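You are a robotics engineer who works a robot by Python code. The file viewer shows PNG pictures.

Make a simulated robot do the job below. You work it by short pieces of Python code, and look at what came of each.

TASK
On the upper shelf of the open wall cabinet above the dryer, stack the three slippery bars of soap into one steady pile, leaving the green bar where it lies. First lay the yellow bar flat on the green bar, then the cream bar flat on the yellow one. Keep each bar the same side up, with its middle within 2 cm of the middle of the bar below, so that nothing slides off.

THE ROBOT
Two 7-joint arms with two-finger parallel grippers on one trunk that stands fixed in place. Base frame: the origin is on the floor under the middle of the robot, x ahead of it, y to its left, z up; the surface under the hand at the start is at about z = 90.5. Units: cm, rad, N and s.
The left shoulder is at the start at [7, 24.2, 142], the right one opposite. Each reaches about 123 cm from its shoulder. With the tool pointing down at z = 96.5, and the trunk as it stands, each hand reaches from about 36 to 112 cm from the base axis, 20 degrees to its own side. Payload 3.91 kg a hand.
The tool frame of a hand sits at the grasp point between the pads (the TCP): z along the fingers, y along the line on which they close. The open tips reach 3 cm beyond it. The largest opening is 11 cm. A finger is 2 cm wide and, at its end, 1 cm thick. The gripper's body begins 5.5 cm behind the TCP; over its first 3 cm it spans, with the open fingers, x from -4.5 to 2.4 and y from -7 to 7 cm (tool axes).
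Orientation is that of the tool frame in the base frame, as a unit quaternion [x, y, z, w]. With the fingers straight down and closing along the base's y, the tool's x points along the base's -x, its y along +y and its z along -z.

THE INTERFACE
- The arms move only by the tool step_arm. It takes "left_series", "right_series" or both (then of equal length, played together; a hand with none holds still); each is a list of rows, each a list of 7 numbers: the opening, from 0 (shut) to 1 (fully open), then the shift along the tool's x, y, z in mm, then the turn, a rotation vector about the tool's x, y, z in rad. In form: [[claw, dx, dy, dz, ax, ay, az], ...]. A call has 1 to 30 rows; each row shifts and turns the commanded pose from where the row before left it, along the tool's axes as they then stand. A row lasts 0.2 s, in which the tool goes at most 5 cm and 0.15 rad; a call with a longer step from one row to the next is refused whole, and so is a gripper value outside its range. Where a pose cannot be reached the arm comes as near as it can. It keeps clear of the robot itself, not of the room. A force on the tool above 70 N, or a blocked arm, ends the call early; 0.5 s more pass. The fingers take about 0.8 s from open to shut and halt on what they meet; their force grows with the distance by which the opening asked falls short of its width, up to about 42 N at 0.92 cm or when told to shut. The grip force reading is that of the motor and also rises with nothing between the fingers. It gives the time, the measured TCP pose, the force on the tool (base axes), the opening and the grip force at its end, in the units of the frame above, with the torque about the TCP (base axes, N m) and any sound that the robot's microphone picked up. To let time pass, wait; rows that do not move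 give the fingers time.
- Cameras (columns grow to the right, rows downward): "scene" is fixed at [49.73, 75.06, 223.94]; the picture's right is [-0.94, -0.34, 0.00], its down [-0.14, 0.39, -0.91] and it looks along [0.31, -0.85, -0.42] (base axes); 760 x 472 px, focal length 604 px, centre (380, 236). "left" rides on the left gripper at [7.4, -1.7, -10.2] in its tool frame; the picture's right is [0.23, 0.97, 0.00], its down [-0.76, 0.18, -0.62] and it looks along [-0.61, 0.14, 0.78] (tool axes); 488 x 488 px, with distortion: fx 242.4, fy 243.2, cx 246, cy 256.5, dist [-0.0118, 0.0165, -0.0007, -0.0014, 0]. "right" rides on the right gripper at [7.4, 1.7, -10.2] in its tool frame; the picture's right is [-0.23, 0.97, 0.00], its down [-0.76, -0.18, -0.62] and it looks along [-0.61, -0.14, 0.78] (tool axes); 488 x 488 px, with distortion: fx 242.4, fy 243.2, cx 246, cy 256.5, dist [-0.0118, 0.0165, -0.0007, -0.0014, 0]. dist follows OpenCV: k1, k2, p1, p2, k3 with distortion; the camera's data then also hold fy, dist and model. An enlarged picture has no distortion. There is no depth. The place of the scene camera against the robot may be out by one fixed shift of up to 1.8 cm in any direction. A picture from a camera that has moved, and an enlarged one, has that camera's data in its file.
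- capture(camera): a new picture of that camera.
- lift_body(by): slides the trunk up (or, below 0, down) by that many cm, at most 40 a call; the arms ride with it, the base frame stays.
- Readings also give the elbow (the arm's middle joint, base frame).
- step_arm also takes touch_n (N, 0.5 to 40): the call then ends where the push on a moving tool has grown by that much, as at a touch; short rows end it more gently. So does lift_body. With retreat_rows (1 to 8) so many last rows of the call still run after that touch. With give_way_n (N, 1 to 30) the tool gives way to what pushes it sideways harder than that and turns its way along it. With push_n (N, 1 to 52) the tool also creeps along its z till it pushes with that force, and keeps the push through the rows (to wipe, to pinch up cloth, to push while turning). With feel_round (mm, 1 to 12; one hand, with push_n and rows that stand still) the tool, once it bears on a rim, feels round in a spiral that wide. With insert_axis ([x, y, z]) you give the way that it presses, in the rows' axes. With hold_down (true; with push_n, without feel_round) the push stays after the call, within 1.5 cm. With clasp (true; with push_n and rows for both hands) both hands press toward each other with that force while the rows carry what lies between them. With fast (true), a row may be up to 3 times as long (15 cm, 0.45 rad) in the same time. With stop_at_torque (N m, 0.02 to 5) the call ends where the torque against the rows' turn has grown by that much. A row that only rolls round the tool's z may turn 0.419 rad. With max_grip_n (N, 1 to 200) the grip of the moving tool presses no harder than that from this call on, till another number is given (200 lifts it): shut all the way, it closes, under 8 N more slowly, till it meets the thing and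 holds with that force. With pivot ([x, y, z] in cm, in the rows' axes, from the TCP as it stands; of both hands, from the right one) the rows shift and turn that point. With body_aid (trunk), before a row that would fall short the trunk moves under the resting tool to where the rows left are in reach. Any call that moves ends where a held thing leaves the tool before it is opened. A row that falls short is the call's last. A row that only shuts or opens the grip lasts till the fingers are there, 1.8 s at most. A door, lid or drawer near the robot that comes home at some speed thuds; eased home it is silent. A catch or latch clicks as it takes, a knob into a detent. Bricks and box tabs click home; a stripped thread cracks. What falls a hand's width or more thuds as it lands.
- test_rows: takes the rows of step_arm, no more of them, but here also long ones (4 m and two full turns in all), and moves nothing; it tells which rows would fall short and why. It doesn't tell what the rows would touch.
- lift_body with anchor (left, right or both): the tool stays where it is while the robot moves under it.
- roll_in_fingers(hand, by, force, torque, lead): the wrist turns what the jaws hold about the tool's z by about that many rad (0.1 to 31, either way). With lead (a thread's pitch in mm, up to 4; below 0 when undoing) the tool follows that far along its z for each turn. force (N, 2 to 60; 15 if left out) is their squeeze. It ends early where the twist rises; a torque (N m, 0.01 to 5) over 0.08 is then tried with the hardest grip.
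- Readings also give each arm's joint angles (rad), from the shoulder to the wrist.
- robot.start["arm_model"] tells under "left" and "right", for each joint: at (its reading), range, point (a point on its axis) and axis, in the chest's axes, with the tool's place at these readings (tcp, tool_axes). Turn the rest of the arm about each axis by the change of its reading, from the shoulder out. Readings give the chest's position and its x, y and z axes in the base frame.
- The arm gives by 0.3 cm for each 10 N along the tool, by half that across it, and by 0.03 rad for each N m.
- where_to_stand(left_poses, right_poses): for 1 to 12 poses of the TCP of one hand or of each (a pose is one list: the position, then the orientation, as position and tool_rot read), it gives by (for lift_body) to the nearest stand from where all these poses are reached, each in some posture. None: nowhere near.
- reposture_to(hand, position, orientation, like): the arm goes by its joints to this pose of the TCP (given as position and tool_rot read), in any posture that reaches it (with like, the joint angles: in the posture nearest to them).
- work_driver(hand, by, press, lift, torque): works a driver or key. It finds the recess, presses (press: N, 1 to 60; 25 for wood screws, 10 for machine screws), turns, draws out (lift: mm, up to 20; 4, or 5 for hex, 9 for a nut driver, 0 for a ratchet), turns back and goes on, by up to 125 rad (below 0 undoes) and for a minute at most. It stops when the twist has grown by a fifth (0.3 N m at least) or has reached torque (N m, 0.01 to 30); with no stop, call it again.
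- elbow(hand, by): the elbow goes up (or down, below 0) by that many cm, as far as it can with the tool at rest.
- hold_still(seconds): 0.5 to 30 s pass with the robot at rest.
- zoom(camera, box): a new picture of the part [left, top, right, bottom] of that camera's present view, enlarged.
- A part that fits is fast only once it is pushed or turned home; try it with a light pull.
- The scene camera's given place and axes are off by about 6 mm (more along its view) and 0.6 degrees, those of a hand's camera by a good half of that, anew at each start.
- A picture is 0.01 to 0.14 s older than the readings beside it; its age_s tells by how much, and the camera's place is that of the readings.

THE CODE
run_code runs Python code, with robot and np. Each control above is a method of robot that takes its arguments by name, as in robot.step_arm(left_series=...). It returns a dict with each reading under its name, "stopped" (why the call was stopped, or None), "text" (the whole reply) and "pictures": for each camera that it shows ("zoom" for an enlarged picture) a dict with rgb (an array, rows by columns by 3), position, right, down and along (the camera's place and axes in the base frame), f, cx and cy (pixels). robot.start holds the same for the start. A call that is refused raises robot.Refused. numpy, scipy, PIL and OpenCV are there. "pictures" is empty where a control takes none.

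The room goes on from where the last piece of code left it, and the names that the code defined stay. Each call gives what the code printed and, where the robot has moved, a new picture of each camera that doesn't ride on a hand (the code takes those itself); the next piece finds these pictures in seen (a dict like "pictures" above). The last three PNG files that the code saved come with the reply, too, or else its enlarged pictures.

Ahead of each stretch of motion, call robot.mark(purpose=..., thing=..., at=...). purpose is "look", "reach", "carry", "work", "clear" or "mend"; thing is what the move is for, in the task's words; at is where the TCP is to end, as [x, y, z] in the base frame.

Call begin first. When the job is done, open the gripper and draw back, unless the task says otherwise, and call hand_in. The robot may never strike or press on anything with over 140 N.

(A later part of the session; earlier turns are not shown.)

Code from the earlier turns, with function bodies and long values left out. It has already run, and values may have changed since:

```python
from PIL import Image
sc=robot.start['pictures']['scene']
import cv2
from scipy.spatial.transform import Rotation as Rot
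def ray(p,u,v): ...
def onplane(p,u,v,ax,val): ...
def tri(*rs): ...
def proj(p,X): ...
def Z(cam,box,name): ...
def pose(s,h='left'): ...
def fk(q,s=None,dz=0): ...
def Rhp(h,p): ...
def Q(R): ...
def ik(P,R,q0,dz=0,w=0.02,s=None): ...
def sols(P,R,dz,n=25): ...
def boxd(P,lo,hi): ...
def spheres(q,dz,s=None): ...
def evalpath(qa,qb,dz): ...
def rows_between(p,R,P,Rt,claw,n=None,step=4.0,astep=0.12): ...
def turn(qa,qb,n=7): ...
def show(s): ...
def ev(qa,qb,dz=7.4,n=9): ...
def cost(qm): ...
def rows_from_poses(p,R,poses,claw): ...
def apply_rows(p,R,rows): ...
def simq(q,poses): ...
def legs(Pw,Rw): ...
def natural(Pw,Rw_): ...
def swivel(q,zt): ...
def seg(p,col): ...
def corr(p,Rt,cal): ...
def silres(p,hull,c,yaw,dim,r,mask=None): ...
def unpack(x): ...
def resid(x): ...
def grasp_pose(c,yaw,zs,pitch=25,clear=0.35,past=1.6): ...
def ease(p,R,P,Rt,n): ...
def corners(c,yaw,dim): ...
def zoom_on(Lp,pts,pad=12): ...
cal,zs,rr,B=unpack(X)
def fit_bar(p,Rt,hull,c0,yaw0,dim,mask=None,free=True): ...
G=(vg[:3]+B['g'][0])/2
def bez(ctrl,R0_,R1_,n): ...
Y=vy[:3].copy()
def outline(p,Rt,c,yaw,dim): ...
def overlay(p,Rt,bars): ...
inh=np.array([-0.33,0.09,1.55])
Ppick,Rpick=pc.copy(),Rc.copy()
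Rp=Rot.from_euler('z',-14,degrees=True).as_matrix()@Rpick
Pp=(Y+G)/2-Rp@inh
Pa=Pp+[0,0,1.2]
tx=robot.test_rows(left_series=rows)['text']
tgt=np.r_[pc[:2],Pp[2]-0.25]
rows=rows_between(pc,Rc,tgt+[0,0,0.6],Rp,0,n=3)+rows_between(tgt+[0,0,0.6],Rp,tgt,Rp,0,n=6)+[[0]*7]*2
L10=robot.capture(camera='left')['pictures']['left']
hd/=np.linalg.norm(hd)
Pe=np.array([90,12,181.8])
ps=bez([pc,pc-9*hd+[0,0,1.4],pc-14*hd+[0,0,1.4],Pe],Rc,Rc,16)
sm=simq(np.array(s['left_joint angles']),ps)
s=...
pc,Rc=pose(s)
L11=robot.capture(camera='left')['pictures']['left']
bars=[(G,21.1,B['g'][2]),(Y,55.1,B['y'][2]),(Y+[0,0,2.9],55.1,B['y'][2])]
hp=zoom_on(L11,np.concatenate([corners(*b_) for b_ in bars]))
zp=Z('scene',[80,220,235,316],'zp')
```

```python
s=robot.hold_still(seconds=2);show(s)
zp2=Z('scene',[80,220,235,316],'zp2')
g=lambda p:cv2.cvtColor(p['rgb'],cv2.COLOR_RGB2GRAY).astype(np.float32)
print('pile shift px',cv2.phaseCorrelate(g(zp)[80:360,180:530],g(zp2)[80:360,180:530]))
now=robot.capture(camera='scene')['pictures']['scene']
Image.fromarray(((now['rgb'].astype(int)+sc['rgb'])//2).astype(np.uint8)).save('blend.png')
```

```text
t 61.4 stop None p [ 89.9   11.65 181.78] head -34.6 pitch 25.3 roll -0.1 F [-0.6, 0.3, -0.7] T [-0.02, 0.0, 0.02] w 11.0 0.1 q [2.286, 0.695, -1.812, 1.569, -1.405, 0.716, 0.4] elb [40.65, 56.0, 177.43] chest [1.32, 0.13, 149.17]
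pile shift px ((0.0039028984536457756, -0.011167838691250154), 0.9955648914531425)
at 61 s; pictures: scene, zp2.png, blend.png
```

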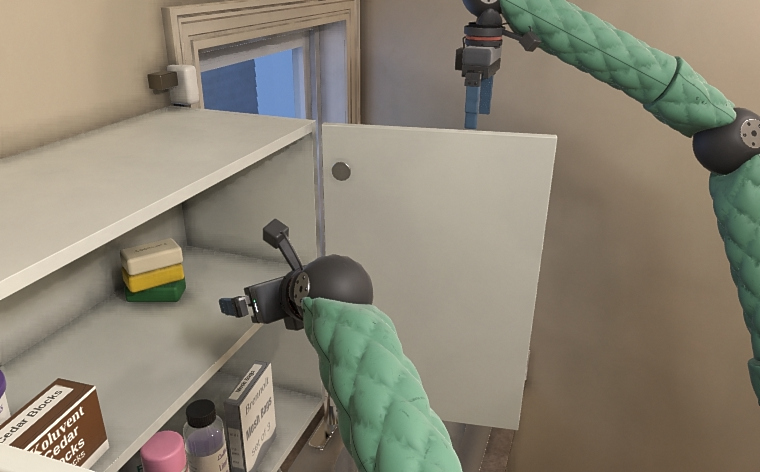

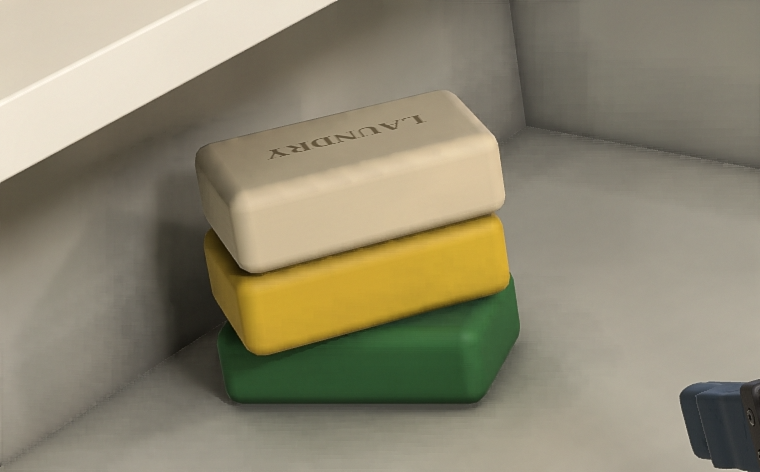

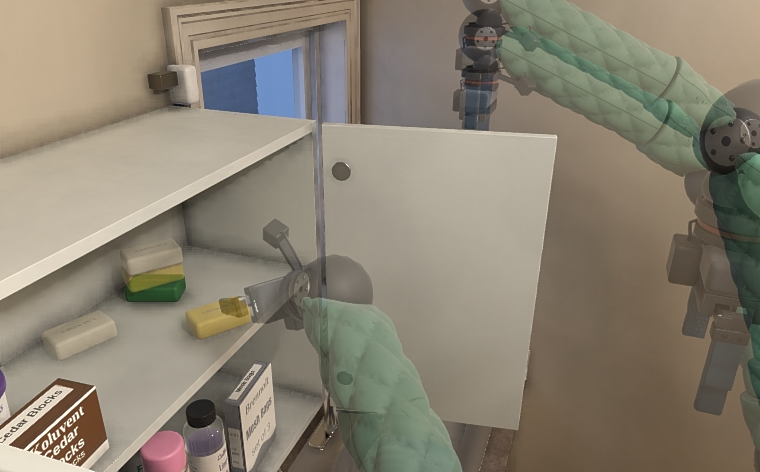

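Request:
hand_in()

```text
Handed in.
```

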